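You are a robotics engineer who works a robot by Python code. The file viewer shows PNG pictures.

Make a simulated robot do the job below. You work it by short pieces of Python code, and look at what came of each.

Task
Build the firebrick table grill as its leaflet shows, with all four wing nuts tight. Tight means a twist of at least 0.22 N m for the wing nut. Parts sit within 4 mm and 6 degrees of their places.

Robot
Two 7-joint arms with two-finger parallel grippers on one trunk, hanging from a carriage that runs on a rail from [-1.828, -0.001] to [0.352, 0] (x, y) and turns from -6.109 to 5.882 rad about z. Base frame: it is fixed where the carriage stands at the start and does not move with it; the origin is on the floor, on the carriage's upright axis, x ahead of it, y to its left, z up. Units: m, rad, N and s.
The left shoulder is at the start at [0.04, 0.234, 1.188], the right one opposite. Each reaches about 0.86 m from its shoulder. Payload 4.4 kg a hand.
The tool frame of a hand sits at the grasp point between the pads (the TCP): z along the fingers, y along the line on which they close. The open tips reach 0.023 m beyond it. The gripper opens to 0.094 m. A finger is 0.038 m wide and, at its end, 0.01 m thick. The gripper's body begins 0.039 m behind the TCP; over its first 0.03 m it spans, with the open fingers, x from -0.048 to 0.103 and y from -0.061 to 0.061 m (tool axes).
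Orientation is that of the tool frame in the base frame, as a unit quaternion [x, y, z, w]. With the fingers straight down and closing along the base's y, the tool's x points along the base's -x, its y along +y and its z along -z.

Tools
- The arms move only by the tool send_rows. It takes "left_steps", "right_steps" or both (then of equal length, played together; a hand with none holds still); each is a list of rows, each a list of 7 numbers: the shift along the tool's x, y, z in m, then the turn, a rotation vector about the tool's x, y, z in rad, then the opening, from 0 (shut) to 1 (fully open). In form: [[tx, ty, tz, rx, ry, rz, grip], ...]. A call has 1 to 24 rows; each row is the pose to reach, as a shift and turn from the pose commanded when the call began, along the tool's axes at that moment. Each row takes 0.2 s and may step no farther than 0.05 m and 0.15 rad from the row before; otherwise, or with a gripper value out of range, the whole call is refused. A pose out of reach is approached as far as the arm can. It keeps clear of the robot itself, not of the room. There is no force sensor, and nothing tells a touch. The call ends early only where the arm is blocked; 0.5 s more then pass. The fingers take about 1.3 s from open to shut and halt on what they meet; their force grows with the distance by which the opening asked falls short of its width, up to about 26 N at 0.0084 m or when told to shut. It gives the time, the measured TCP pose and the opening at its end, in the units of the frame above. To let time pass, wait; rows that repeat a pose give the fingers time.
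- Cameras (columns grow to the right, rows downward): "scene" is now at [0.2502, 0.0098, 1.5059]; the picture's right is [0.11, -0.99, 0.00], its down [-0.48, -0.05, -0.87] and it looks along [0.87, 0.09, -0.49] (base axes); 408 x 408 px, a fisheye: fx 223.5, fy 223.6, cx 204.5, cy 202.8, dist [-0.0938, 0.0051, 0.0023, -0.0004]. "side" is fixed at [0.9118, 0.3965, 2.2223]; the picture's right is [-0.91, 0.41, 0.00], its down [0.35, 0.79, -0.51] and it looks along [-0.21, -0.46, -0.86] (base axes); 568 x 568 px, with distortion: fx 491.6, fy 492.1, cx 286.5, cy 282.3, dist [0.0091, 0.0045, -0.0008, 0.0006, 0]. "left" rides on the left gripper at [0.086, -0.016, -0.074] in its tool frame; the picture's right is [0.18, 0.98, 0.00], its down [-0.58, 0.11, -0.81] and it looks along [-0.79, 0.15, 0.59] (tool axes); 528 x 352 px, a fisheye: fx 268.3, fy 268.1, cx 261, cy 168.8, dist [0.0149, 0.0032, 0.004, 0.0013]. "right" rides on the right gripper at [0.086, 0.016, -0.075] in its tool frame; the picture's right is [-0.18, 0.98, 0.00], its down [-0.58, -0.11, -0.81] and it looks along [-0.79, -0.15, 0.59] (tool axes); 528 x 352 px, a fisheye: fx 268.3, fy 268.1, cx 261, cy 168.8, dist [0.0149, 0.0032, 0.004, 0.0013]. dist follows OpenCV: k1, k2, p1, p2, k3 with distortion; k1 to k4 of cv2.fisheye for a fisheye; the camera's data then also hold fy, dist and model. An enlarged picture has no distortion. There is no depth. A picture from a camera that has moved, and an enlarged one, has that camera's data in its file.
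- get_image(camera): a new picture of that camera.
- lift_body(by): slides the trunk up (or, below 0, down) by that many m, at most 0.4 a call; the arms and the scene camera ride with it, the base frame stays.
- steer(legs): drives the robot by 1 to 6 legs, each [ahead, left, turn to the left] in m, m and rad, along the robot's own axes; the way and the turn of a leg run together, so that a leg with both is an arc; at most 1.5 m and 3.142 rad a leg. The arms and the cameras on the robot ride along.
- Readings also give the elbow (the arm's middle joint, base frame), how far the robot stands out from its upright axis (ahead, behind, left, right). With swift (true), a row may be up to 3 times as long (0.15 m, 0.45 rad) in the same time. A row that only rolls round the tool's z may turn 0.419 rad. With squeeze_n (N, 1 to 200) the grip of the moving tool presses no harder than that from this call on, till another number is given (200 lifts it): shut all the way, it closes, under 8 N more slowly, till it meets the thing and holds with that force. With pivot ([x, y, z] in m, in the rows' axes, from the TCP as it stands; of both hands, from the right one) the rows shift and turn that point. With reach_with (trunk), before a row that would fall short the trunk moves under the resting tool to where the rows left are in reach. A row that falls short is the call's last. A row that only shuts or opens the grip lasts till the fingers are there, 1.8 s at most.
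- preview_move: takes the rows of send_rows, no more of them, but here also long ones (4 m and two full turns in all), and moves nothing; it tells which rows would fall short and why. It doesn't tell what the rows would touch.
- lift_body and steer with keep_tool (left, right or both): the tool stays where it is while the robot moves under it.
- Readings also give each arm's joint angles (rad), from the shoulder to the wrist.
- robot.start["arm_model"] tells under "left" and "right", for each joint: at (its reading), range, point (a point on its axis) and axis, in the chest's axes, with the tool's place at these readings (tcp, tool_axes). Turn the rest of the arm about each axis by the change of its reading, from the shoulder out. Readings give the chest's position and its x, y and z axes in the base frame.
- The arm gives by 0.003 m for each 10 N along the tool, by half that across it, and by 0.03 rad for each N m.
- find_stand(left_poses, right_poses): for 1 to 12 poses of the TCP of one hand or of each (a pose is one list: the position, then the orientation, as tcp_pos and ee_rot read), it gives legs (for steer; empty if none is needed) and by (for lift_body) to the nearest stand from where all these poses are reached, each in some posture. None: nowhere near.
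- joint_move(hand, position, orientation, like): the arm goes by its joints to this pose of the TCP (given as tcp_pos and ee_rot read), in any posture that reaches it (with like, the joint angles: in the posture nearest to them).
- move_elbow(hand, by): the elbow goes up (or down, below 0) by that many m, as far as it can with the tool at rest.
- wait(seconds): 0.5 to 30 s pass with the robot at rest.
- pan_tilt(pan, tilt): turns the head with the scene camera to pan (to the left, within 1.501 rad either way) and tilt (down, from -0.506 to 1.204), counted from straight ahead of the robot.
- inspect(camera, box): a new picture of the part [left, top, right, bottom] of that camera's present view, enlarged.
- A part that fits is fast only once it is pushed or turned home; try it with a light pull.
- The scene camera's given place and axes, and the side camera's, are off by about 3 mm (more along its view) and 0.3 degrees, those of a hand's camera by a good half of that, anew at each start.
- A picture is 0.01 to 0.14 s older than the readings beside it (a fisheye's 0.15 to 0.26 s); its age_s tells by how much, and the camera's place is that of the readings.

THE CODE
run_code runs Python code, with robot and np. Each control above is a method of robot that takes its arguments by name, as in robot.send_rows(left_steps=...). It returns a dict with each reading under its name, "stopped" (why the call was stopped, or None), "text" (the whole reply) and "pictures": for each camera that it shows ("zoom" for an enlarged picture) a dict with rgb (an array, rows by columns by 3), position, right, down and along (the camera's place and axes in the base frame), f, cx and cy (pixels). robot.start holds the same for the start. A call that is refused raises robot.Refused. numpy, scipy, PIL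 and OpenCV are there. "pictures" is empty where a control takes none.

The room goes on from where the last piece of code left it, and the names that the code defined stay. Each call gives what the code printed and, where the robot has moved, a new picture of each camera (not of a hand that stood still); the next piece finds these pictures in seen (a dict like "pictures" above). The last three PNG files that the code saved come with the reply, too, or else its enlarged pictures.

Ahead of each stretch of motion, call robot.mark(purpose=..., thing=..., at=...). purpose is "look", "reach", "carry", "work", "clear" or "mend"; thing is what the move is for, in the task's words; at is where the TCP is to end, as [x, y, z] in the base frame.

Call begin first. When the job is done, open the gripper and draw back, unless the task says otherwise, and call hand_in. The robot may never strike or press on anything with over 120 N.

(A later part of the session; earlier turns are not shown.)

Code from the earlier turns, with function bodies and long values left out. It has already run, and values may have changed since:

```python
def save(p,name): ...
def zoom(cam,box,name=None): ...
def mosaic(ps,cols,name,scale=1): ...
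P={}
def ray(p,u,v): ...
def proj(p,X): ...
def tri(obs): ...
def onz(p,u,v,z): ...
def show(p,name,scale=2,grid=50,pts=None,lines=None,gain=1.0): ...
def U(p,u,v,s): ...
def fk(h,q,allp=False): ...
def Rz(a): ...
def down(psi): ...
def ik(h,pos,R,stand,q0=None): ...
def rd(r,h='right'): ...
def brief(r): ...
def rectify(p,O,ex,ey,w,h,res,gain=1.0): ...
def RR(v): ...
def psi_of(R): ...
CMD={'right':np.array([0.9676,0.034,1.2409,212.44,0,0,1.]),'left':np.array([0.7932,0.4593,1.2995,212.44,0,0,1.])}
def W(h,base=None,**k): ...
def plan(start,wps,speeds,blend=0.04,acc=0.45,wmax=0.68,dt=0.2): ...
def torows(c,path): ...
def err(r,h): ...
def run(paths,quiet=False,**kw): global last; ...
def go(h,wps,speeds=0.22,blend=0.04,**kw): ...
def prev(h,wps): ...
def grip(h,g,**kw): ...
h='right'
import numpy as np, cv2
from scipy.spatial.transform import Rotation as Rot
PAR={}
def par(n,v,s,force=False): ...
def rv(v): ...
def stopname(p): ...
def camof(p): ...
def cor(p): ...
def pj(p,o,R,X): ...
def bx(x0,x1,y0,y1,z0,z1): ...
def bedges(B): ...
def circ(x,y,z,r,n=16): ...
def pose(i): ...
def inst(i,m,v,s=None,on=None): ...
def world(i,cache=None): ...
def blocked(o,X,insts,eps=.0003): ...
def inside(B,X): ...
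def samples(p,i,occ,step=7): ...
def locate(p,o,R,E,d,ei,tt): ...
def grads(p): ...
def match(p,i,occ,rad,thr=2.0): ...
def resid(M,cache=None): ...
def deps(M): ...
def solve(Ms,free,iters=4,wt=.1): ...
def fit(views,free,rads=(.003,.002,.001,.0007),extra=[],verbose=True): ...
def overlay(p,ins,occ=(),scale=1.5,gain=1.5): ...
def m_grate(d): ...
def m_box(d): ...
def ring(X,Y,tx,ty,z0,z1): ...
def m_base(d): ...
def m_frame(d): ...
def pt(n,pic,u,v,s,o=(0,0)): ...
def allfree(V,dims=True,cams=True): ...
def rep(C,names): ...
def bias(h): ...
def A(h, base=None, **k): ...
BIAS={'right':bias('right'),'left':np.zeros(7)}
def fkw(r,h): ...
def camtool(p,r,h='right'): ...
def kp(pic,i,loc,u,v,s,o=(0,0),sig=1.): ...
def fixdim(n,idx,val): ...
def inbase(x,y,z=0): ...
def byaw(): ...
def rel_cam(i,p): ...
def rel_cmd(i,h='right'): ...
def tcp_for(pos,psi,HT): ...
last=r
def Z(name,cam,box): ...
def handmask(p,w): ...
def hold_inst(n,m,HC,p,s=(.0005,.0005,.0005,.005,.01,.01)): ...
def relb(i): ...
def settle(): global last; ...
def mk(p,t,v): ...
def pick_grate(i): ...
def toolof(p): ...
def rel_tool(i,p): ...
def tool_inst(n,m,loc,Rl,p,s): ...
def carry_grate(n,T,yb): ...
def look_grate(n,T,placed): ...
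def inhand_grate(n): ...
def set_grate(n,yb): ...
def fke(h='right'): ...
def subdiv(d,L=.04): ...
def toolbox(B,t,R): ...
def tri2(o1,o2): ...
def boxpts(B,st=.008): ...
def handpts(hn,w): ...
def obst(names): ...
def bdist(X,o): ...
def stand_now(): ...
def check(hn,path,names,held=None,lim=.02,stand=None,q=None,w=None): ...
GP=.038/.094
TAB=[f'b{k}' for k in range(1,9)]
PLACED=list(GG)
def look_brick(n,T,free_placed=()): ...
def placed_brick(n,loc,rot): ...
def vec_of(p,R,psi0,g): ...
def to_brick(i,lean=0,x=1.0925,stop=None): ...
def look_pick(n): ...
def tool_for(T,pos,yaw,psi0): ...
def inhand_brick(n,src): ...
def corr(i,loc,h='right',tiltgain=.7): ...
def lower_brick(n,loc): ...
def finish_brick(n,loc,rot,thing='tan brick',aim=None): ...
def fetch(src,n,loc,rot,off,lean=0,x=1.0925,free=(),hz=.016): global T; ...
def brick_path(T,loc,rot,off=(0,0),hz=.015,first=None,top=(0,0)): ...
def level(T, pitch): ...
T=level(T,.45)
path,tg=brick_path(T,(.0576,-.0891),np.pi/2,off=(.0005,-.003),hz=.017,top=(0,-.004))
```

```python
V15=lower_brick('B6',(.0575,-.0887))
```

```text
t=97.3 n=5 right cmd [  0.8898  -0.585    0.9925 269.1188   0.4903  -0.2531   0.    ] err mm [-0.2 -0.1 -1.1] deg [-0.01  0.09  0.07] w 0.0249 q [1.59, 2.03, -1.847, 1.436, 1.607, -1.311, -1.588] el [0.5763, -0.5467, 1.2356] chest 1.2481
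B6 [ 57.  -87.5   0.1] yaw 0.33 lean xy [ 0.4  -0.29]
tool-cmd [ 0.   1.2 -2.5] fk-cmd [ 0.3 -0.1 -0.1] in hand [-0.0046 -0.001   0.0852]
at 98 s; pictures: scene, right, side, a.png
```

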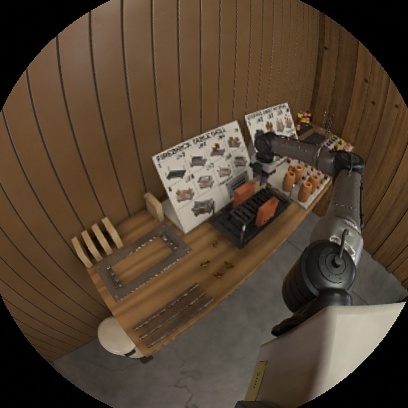

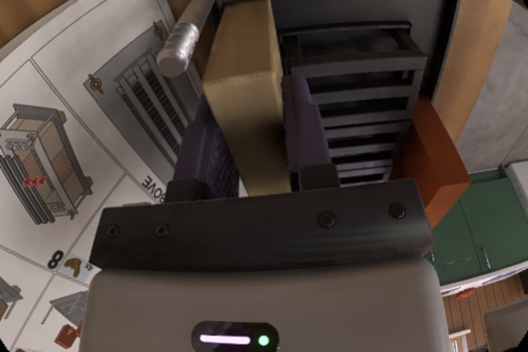

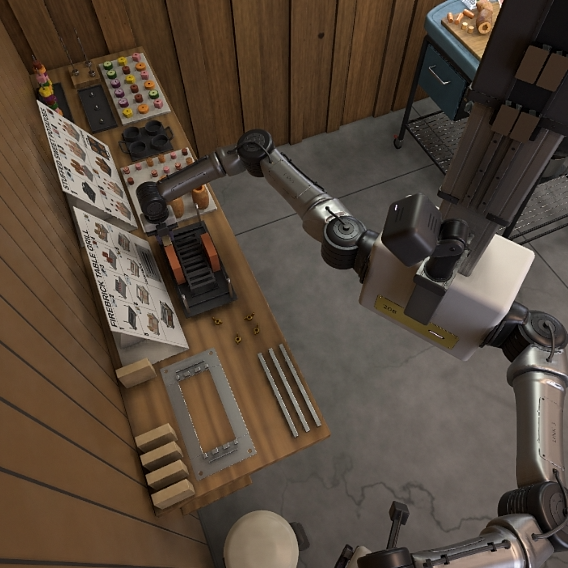

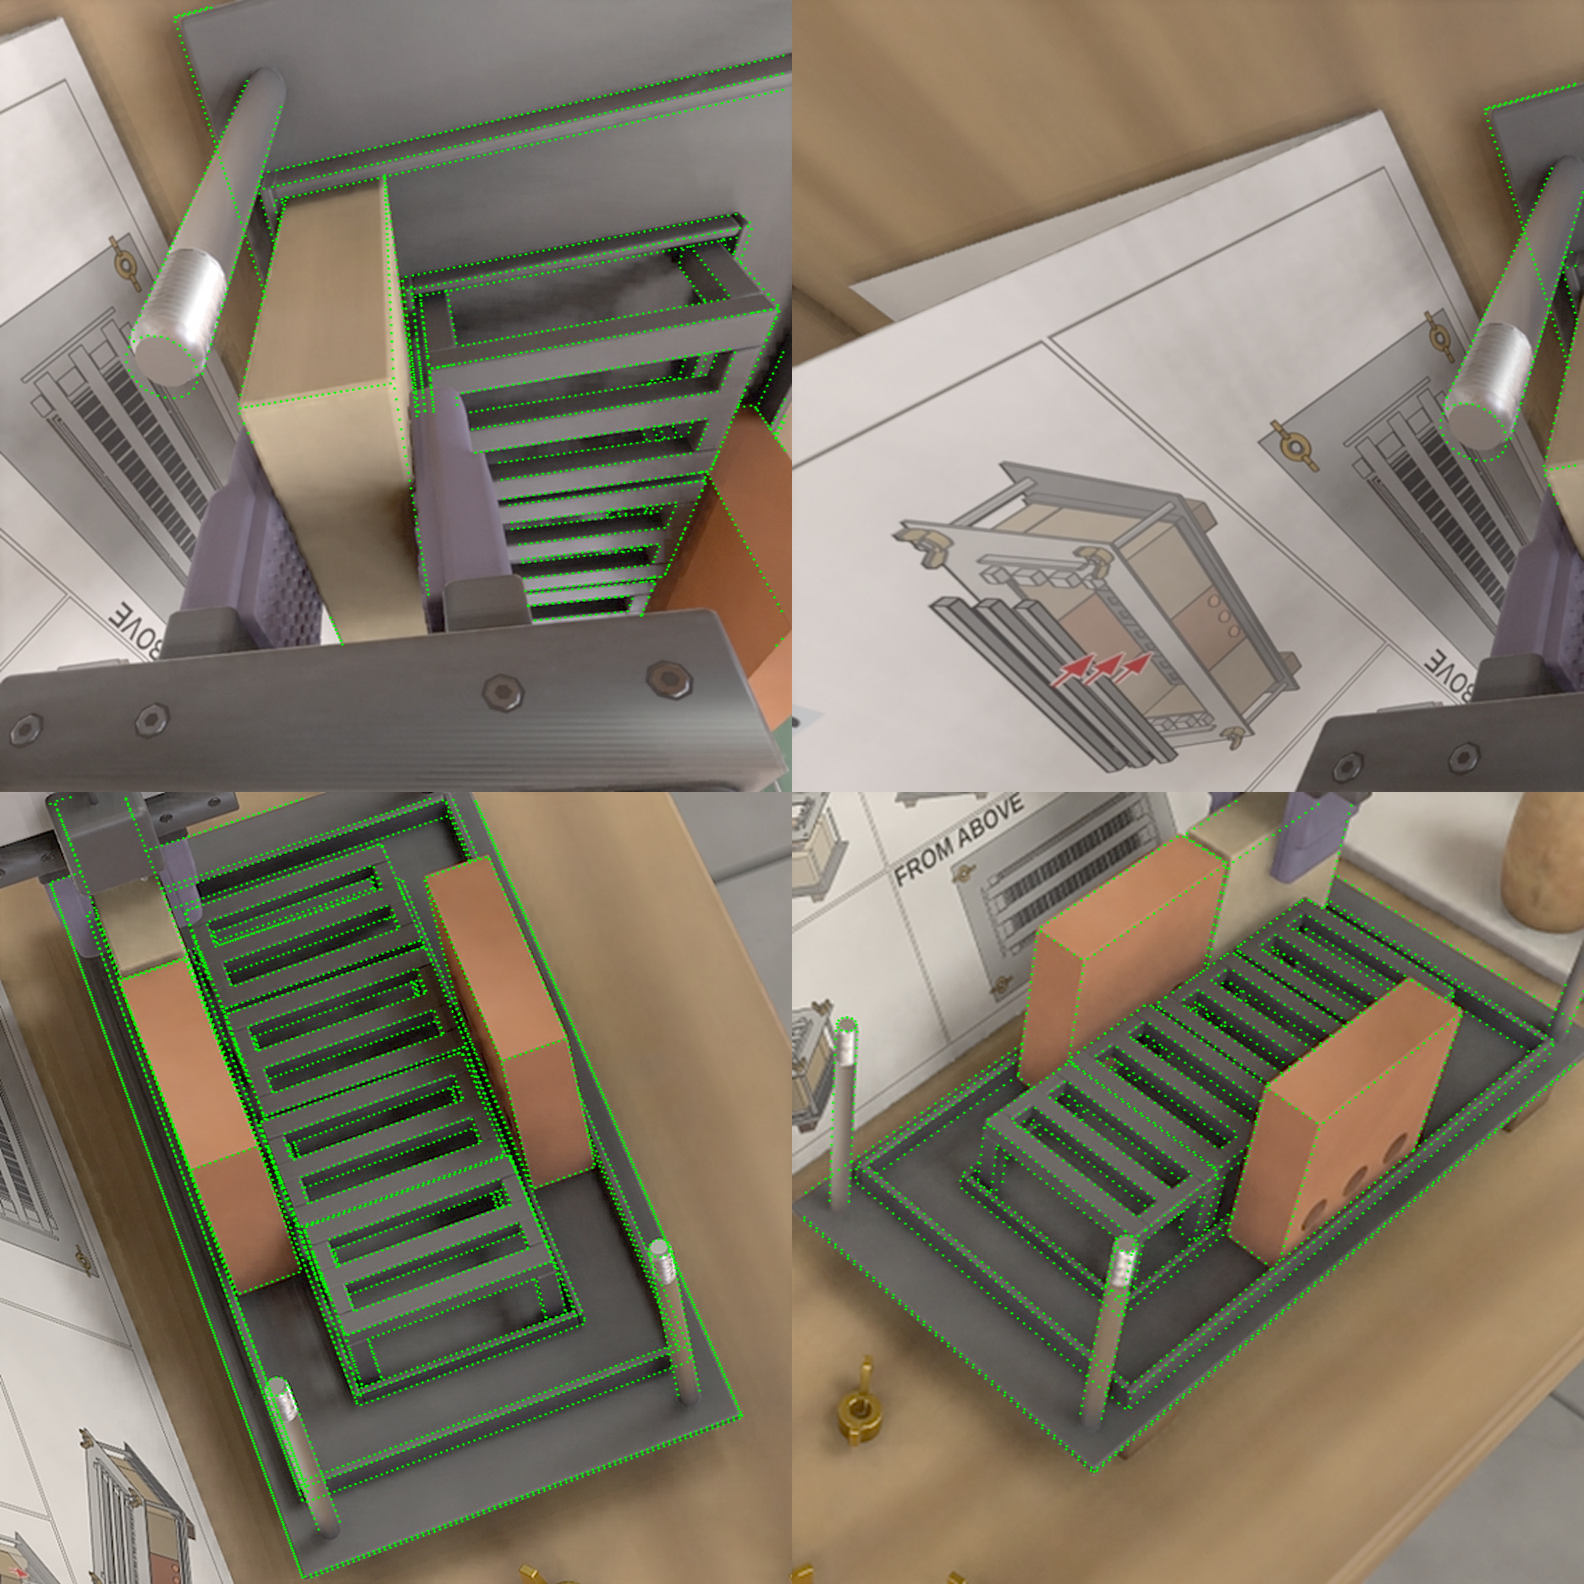

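```python
finish_brick('B6',(.0576,-.0883),np.pi/2,aim=(.0578,-.0885))
q0=np.array([1.175,1.182,-1.365,1.431,1.316,-1.267,0.838])
for phi in (8,12,15,18):
    for lam in (0,10,15):
        v=A(h,p=[1.0935,-.210,.965],psi=180,tx=-phi,ty=-lam,g=.45)
        print(phi,lam,end=' ');check(h,[v],[],lim=.03,q=q0)
```

```text
8 0 ikerr 0.000 q [ 1.21  1.16 -1.39  1.28  1.37 -1.47  0.7 ] n 1 ['body-wall 22@0', 'body-leaf 7@0', 'wrist-wall 15@0', 'wrist-leaf -7@0', 'fore-wall 30@0', 'fore-leaf -9@0']
8 10 ikerr 0.000 q [ 1.18  1.22 -1.4   1.42  1.24 -1.34  0.81] n 1 ['body-leaf 2@0', 'cam-leaf 30@0', 'wrist-leaf -6@0', 'fore-leaf 3@0']
8 15 ikerr 0.000 q [ 1.17  1.25 -1.4   1.48  1.16 -1.28  0.88] n 1 ['body-leaf -2@0', 'cam-leaf 29@0', 'wrist-leaf -2@0', 'fore-leaf 11@0']
12 0 ikerr 0.000 q [ 1.22  1.14 -1.42  1.28  1.32 -1.51  0.72] n 1 ['body-wall 22@0', 'body-leaf 11@0', 'wrist-wall 15@0', 'wrist-leaf 4@0', 'fore-wall 30@0', 'fore-leaf -0@0']
12 10 ikerr 0.000 q [ 1.2   1.2  -1.42  1.41  1.19 -1.39  0.84] n 1 ['body-leaf 0@0', 'wrist-leaf 5@0', 'fore-leaf 10@0']
12 15 ikerr 0.000 q [ 1.18  1.23 -1.42  1.48  1.12 -1.33  0.9 ] n 1 ['body-leaf -0@0', 'wrist-leaf 7@0', 'fore-leaf 16@0']
15 0 ikerr 0.000 q [ 1.24  1.12 -1.43  1.27  1.28 -1.54  0.74] n 1 ['body-wall 22@0', 'body-leaf 11@0', 'wrist-wall 15@0', 'wrist-leaf 12@0', 'fore-wall 30@0', 'fore-leaf 3@0']
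15 10 ikerr 0.000 q [ 1.21  1.18 -1.43  1.41  1.16 -1.43  0.85] n 1 ['body-leaf 2@0', 'wrist-leaf 13@0', 'fore-leaf 15@0']
15 15 ikerr 0.000 q [ 1.19  1.21 -1.43  1.47  1.08 -1.38  0.91] n 1 ['body-leaf -0@0', 'wrist-leaf 15@0', 'fore-leaf 21@0']
18 0 ikerr 0.000 q [ 1.25  1.11 -1.45  1.27  1.25 -1.57  0.75] n 1 ['body-wall 22@0', 'body-leaf 13@0', 'wrist-wall 15@0', 'wrist-leaf 21@0', 'fore-wall 30@0', 'fore-leaf 7@0']
18 10 ikerr 0.000 q [ 1.22  1.17 -1.45  1.41  1.12 -1.47  0.87] n 1 ['body-leaf 6@0', 'wrist-leaf 20@0', 'fore-leaf 20@0']
18 15 ikerr 0.000 q [ 1.2   1.19 -1.45  1.47  1.05 -1.42  0.92] n 1 ['body-leaf 4@0', 'wrist-leaf 22@0', 'fore-leaf 26@0']
at 99 s; pictures: scene, right, side
```

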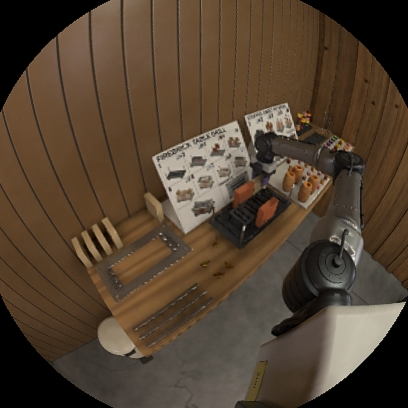

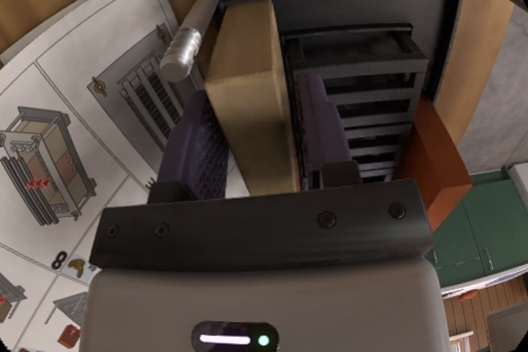

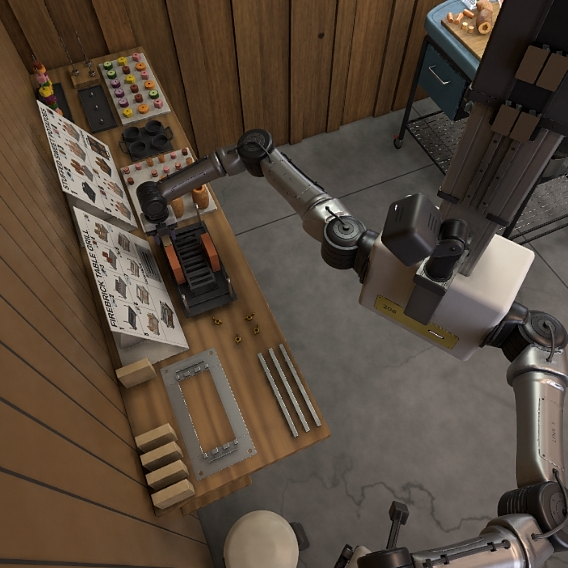

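```python
phi=np.radians(12);t8=pose('b8')[0];u=np.array([0,np.sin(phi),np.cos(phi)]);nn=np.array([0,np.cos(phi),-np.sin(phi)])
p8=np.array([1.0945,t8[1]+.0124,.880])-.0124*nn+.0845*u
R8=rv([-phi,0,0])@rv([0,-np.radians(8),0])@down(180)
v8=vec_of(p8,R8,180,.073/.094)-BIAS[h];print(v8)
c=CMD[h]+BIAS[h]
wp=[A(h,z=1.075),A(h,p=[.885,-.27,1.075],psi=225,tx=0,ty=0),W(h,v8,p=[1.0,-.145,1.06],dpsi=5,tx=-8),W(h,v8,p=p8+.085*u+[0,.006,0]),W(h,v8,p=p8+.04*u)]
path=plan(CMD[h],wp,[.18,.24,.24,.16,.08],[.04,.09,.05,.02])
q=check(h,path,TAB+['base','frame']+PLACED,lim=.03);check(h,plan(wp[-1],[v8],.06),TAB,lim=.03,q=q);prev(h,wp+[v8])
```

```text
[  1.0945  -0.1923   0.9652 181.1422 -11.7615  -8.0585   0.7766]
ikerr 0.000 q [ 1.44  1.17 -1.64  1.42  1.3  -1.44  0.85] n 20 ['body-wall 28@17', 'body-leaf 16@19', 'fing-leaf 21@18', 'fing-b8 22@19', 'fing-B6 6@0']
ikerr 0.000 q [ 1.38  1.16 -1.66  1.38  1.29 -1.36  0.85] n 5 ['body-wall 28@0', 'body-leaf 14@4', 'fing-leaf 24@0', 'fing-b8 7@4', 'wrist-leaf 21@4', 'fore-leaf 21@4']
every row is in reach
at 99 s; pictures: scene, side
```

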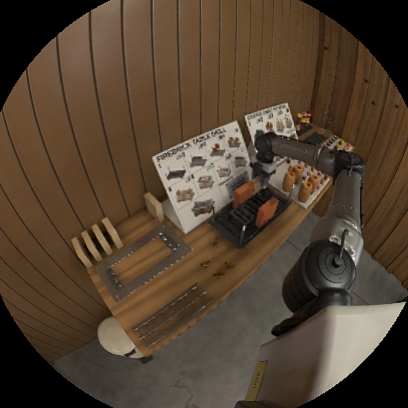

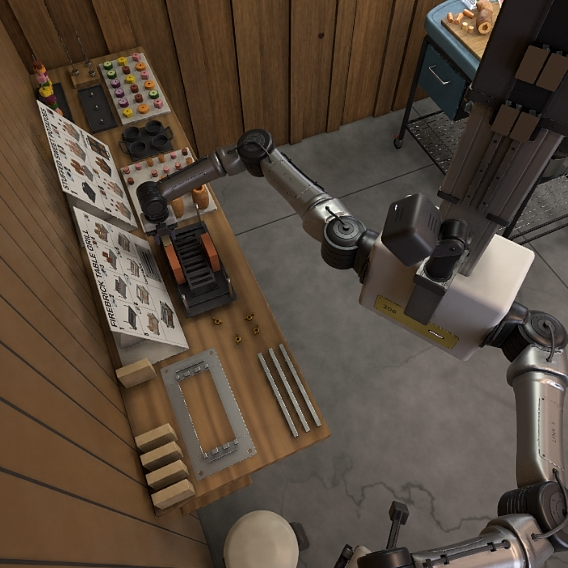

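```python
mk('reach','tan brick',v8);run({h:path});settle();print(fke())
V16=look_pick('k3')
Z('k3s','side',[85,300,195,410]);Z('k3e','scene',[105,140,205,240])
mosaic([overlay(P['k3a'],TAB),overlay(P['k3b'],TAB),show(P['k3s'],None,1.39,gain=1.4),show(P['k3e'],None,1.94,gain=1.4)],2,'a.png')
```

```text
t=103.4 n=20 right cmd [  1.0945  -0.184    1.0044 181.1422 -11.7615  -8.0585   0.7766] err mm [0.  0.6 0.2] deg [0.   0.13 0.  ] w 0.0735 q [1.447, 1.164, -1.646, 1.412, 1.306, -1.435, 0.84] el [0.8321, -0.3652, 1.2226] chest 1.2487
[0.9 0.6 0.8]
tool-cmd [ 2.272  -0.2431 -0.2978]
at 104 s; pictures: scene, right, side, a.png
```

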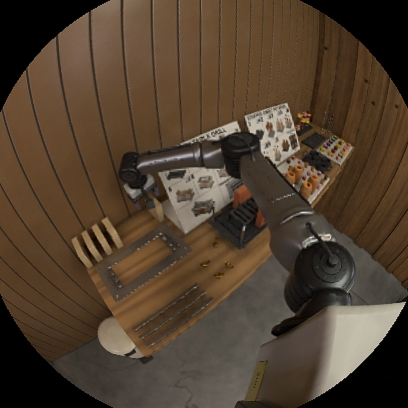

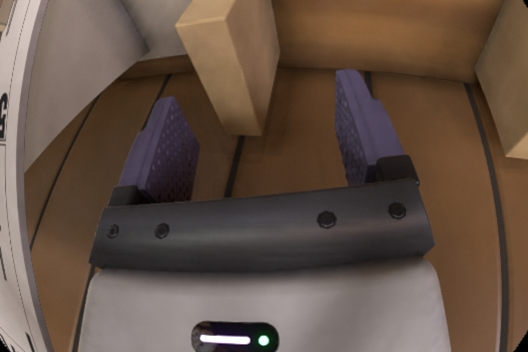

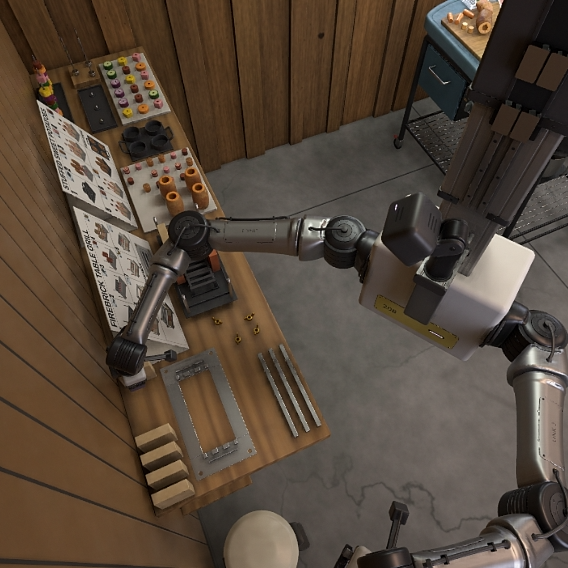

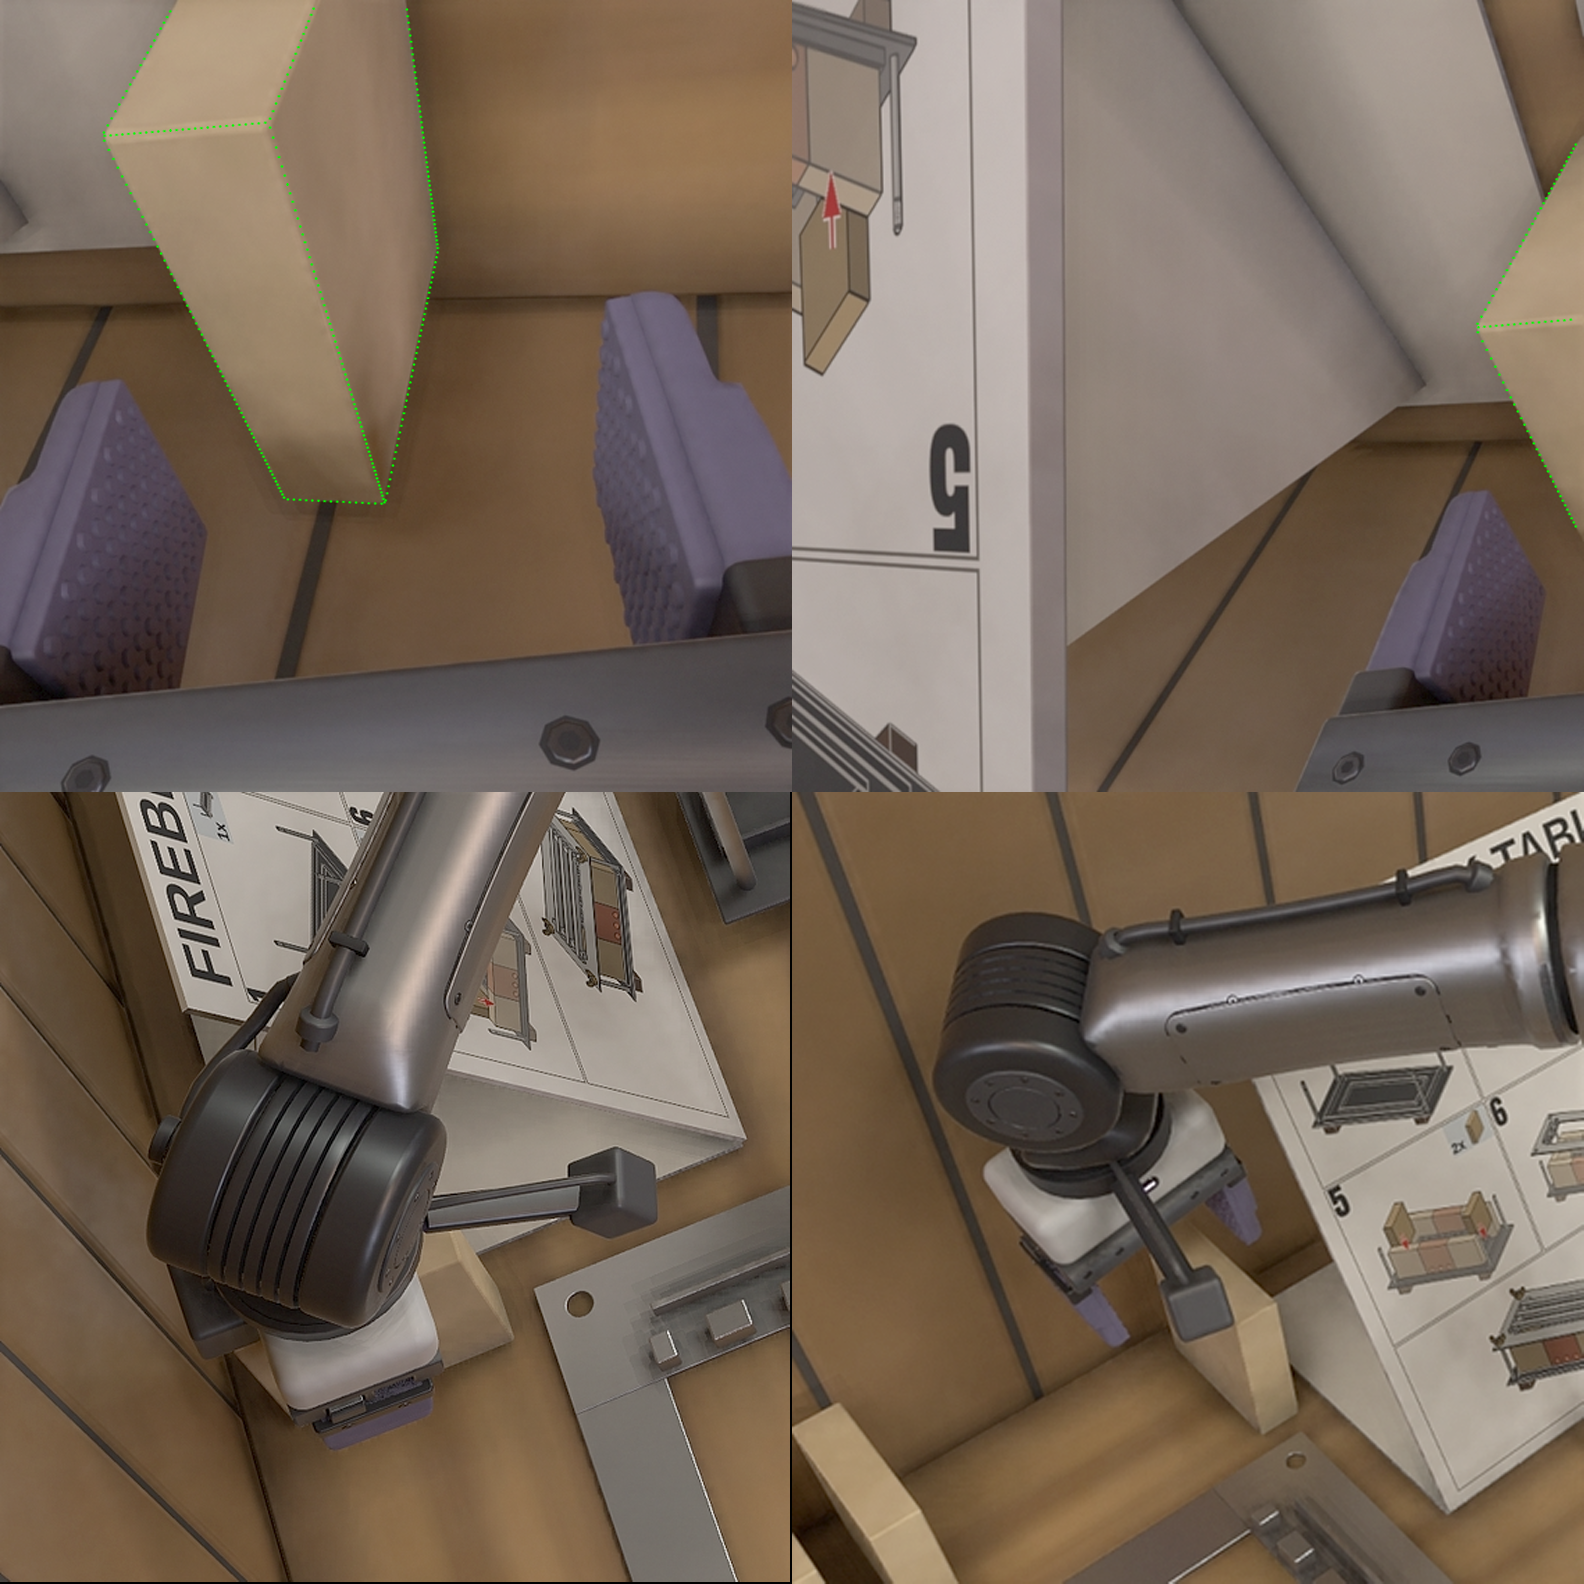

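```python
O=obst([])['leaf'];nrm=O[1][:,2]
for q in [(1029,100),(1031,700)]:
    o,d=ray(*U(cor(P['k3b']),q[0]-792,q[1],1.5));print(o+d*((O[0]-o)@nrm)/(d@nrm))
go(h,[W(h,v8,dx=-.001)],.07);grip(h,0.0)
p=Z('B8h','right',[170,0,350,180]);t0,R0=toolof(p)
Rb=rv([-phi,0,0]);tb=np.array([t8[0],t8[1]+.0124,.88])-.0124*nn;loc=R0.T@(tb-t0);loc[1]=-.001
tool_inst('B8','brick',loc,R0.T@Rb,p,[.002,.001,.001,.01,.01,.01])
fit([(p,['B8'],[])],['p_B8'],rads=(.002,.001,.0006));T=rel_tool('B8',p);print(loc,T[0],np.degrees(Rot.from_matrix(T[1]@down(180)).as_rotvec()))
Z('k3f','scene',[105,140,205,240])
mosaic([overlay(p,['B8']),overlay(P['k3f'],['B8'],scale=1.94)],2,'a.png')
```

```text
[ 1.0094 -0.242   0.9962]
[ 1.0429 -0.2416  1.0551]
t=105.1 n=4 right cmd [  1.0935  -0.1923   0.9652 181.1422 -11.7615  -8.0585   0.7766] err mm [-2.5 -2.6 -3. ] deg [0.   0.13 0.  ] w 0.0735 q [1.37, 1.162, -1.655, 1.389, 1.288, -1.351, 0.845] el [0.8294, -0.3652, 1.2116] chest 1.2487
t=106.5 n=1 right cmd [  1.0935  -0.1923   0.9652 181.1422 -11.7615  -8.0585   0.    ] err mm [-1.2 -0.8 -1. ] deg [0.12 0.13 0.01] w 0.0249 q [1.37, 1.162, -1.653, 1.391, 1.288, -1.351, 0.845] el [0.83, -0.3641, 1.2109] chest 1.2487
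B8h:B8 146/172 0.4;
[ 0.0058 -0.001   0.0832] [ 0.0071 -0.0012  0.082 ] [0.3132 8.3539 0.2171]
at 107 s; pictures: scene, right, side, a.png
```

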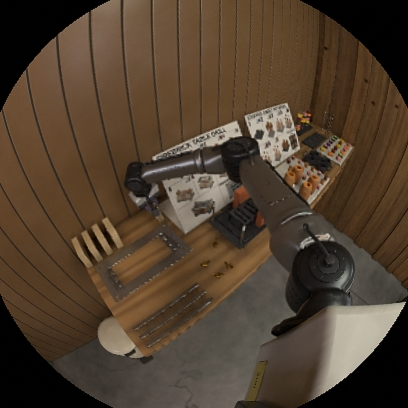

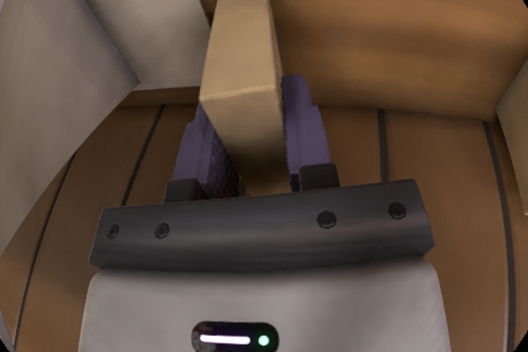

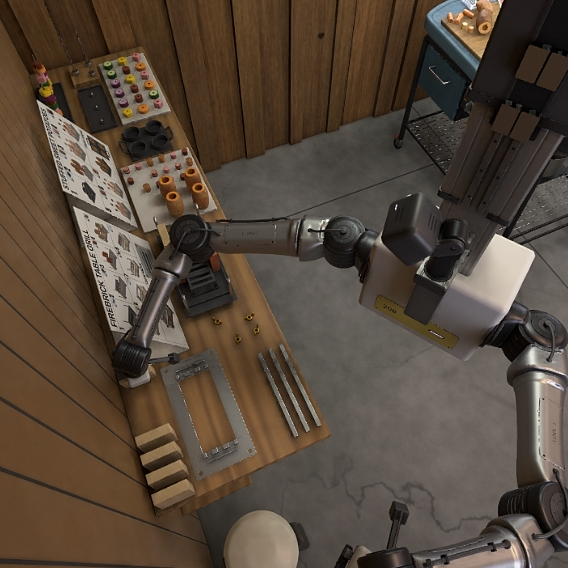

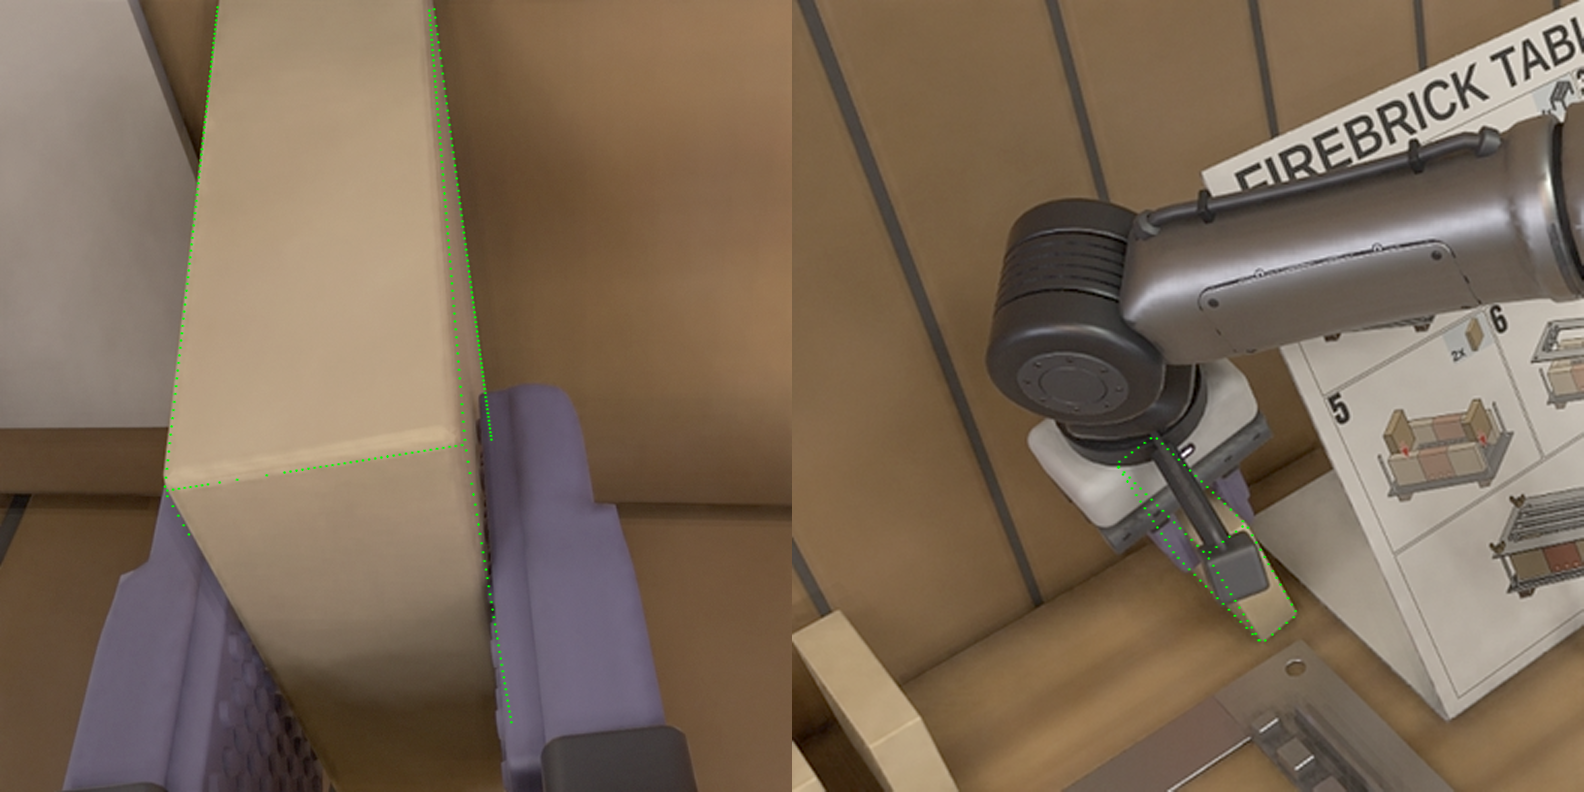

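```python
TAB.remove('b8');T=level((np.array([.0064,-.0012,.0826]),T[1]),8.3)
first=[W(h,dx=-.002,dy=.022,z=1.02),W(h,x=1.02,y=-.14,z=1.10,psi=185,tx=0)]
path,tg=brick_path(T,(.0578,.0893),np.pi/2,off=(.0005,.003),hz=.017,first=first)
check(h,path,TAB+['base','frame']+PLACED,held=('brick',T[0],T[1],.025),lim=.02)
mk('carry','tan brick',tg);run({h:path});settle()
V17=look_brick('B8',T,['B5','B6'])
```

```text
ikerr 0.000 q [ 1.61  1.98 -1.83  1.86  1.62 -1.29 -1.13] n 22 ['body-leaf 16@0', 'held-table 10@0', 'held-base 6@21', 'held-frame 16@0', 'held-G3 5@21', 'held-G4 6@20', 'held-B5 4@21']
t=111.3 n=22 right cmd [  0.8939  -0.4041   1.0044 269.3932   8.459   -0.1314   0.    ] err mm [-1.7 -0.3 -0.1] deg [-0.35  0.1  -0.12] w 0.0249 q [1.634, 1.981, -1.852, 1.866, 1.611, -1.3, -1.127] el [0.5966, -0.5418, 1.2351] chest 1.2513
B5 [58.3  1.2  0.4] yaw 0.36 lean xy [-0.01  0.01]
B6 [ 57.2 -88.4   0.3] yaw -0.23 lean xy [0. 0.]
B8 [57.4 92.3 17.1] yaw 0.26 lean xy [-0.09 -0.33]
tool-cmd [-0.9 -0.1  0.2] fk-cmd [-1.7  0.2  0.6] in hand [ 0.0066 -0.0011  0.0827]
at 112 s; pictures: scene, right, side, a.png
```

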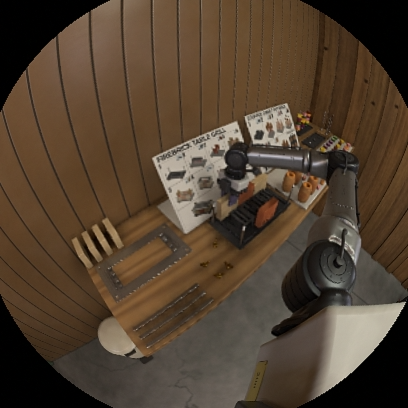

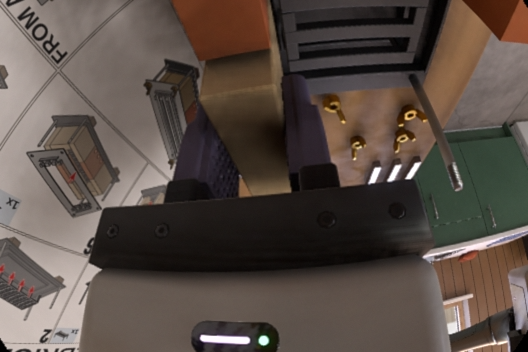

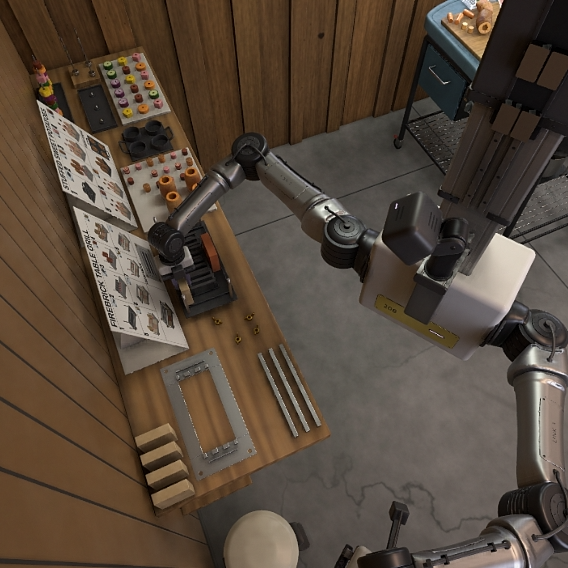

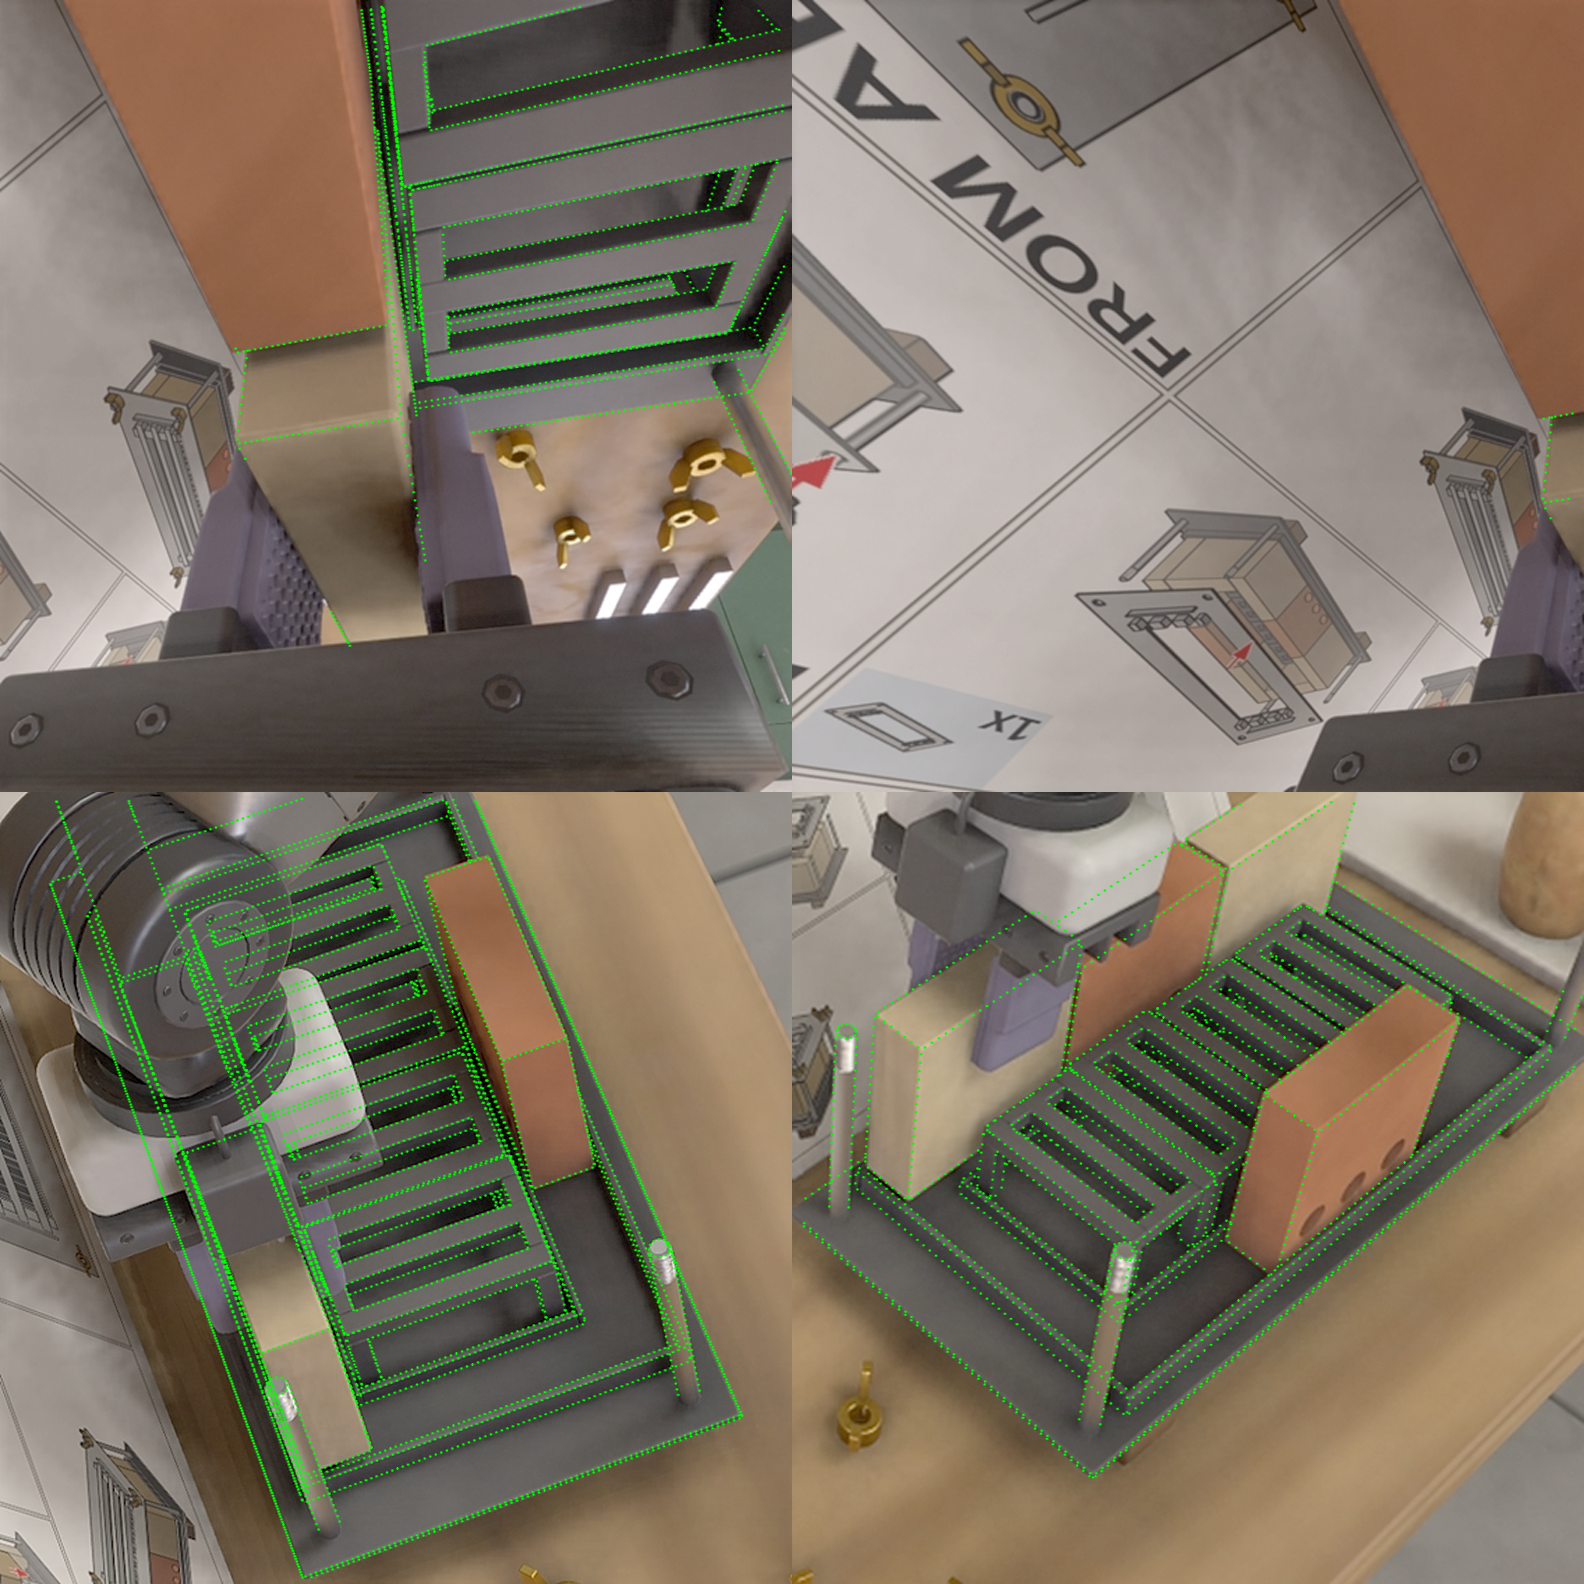

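```python
V18=lower_brick('B8',(.0574,.0891))
```

```text
t=113.1 n=5 right cmd [  0.894   -0.4069   0.9883 269.1241   8.2304  -0.1046   0.    ] err mm [0.1 1.  0.8] deg [-0.04  0.1   0.31] w 0.0249 q [1.623, 1.97, -1.89, 1.843, 1.611, -1.253, -1.143] el [0.5996, -0.5433, 1.2333] chest 1.2515
B8 [58.3 89.3  1.1] yaw 0.07 lean xy [-0.08 -0.58]
tool-cmd [ 0.1 -0.6  0.7] fk-cmd [-0.8 -0.5  1.1] in hand [ 0.0064 -0.0011  0.0831]
at 114 s; pictures: scene, right, side, a.png
```

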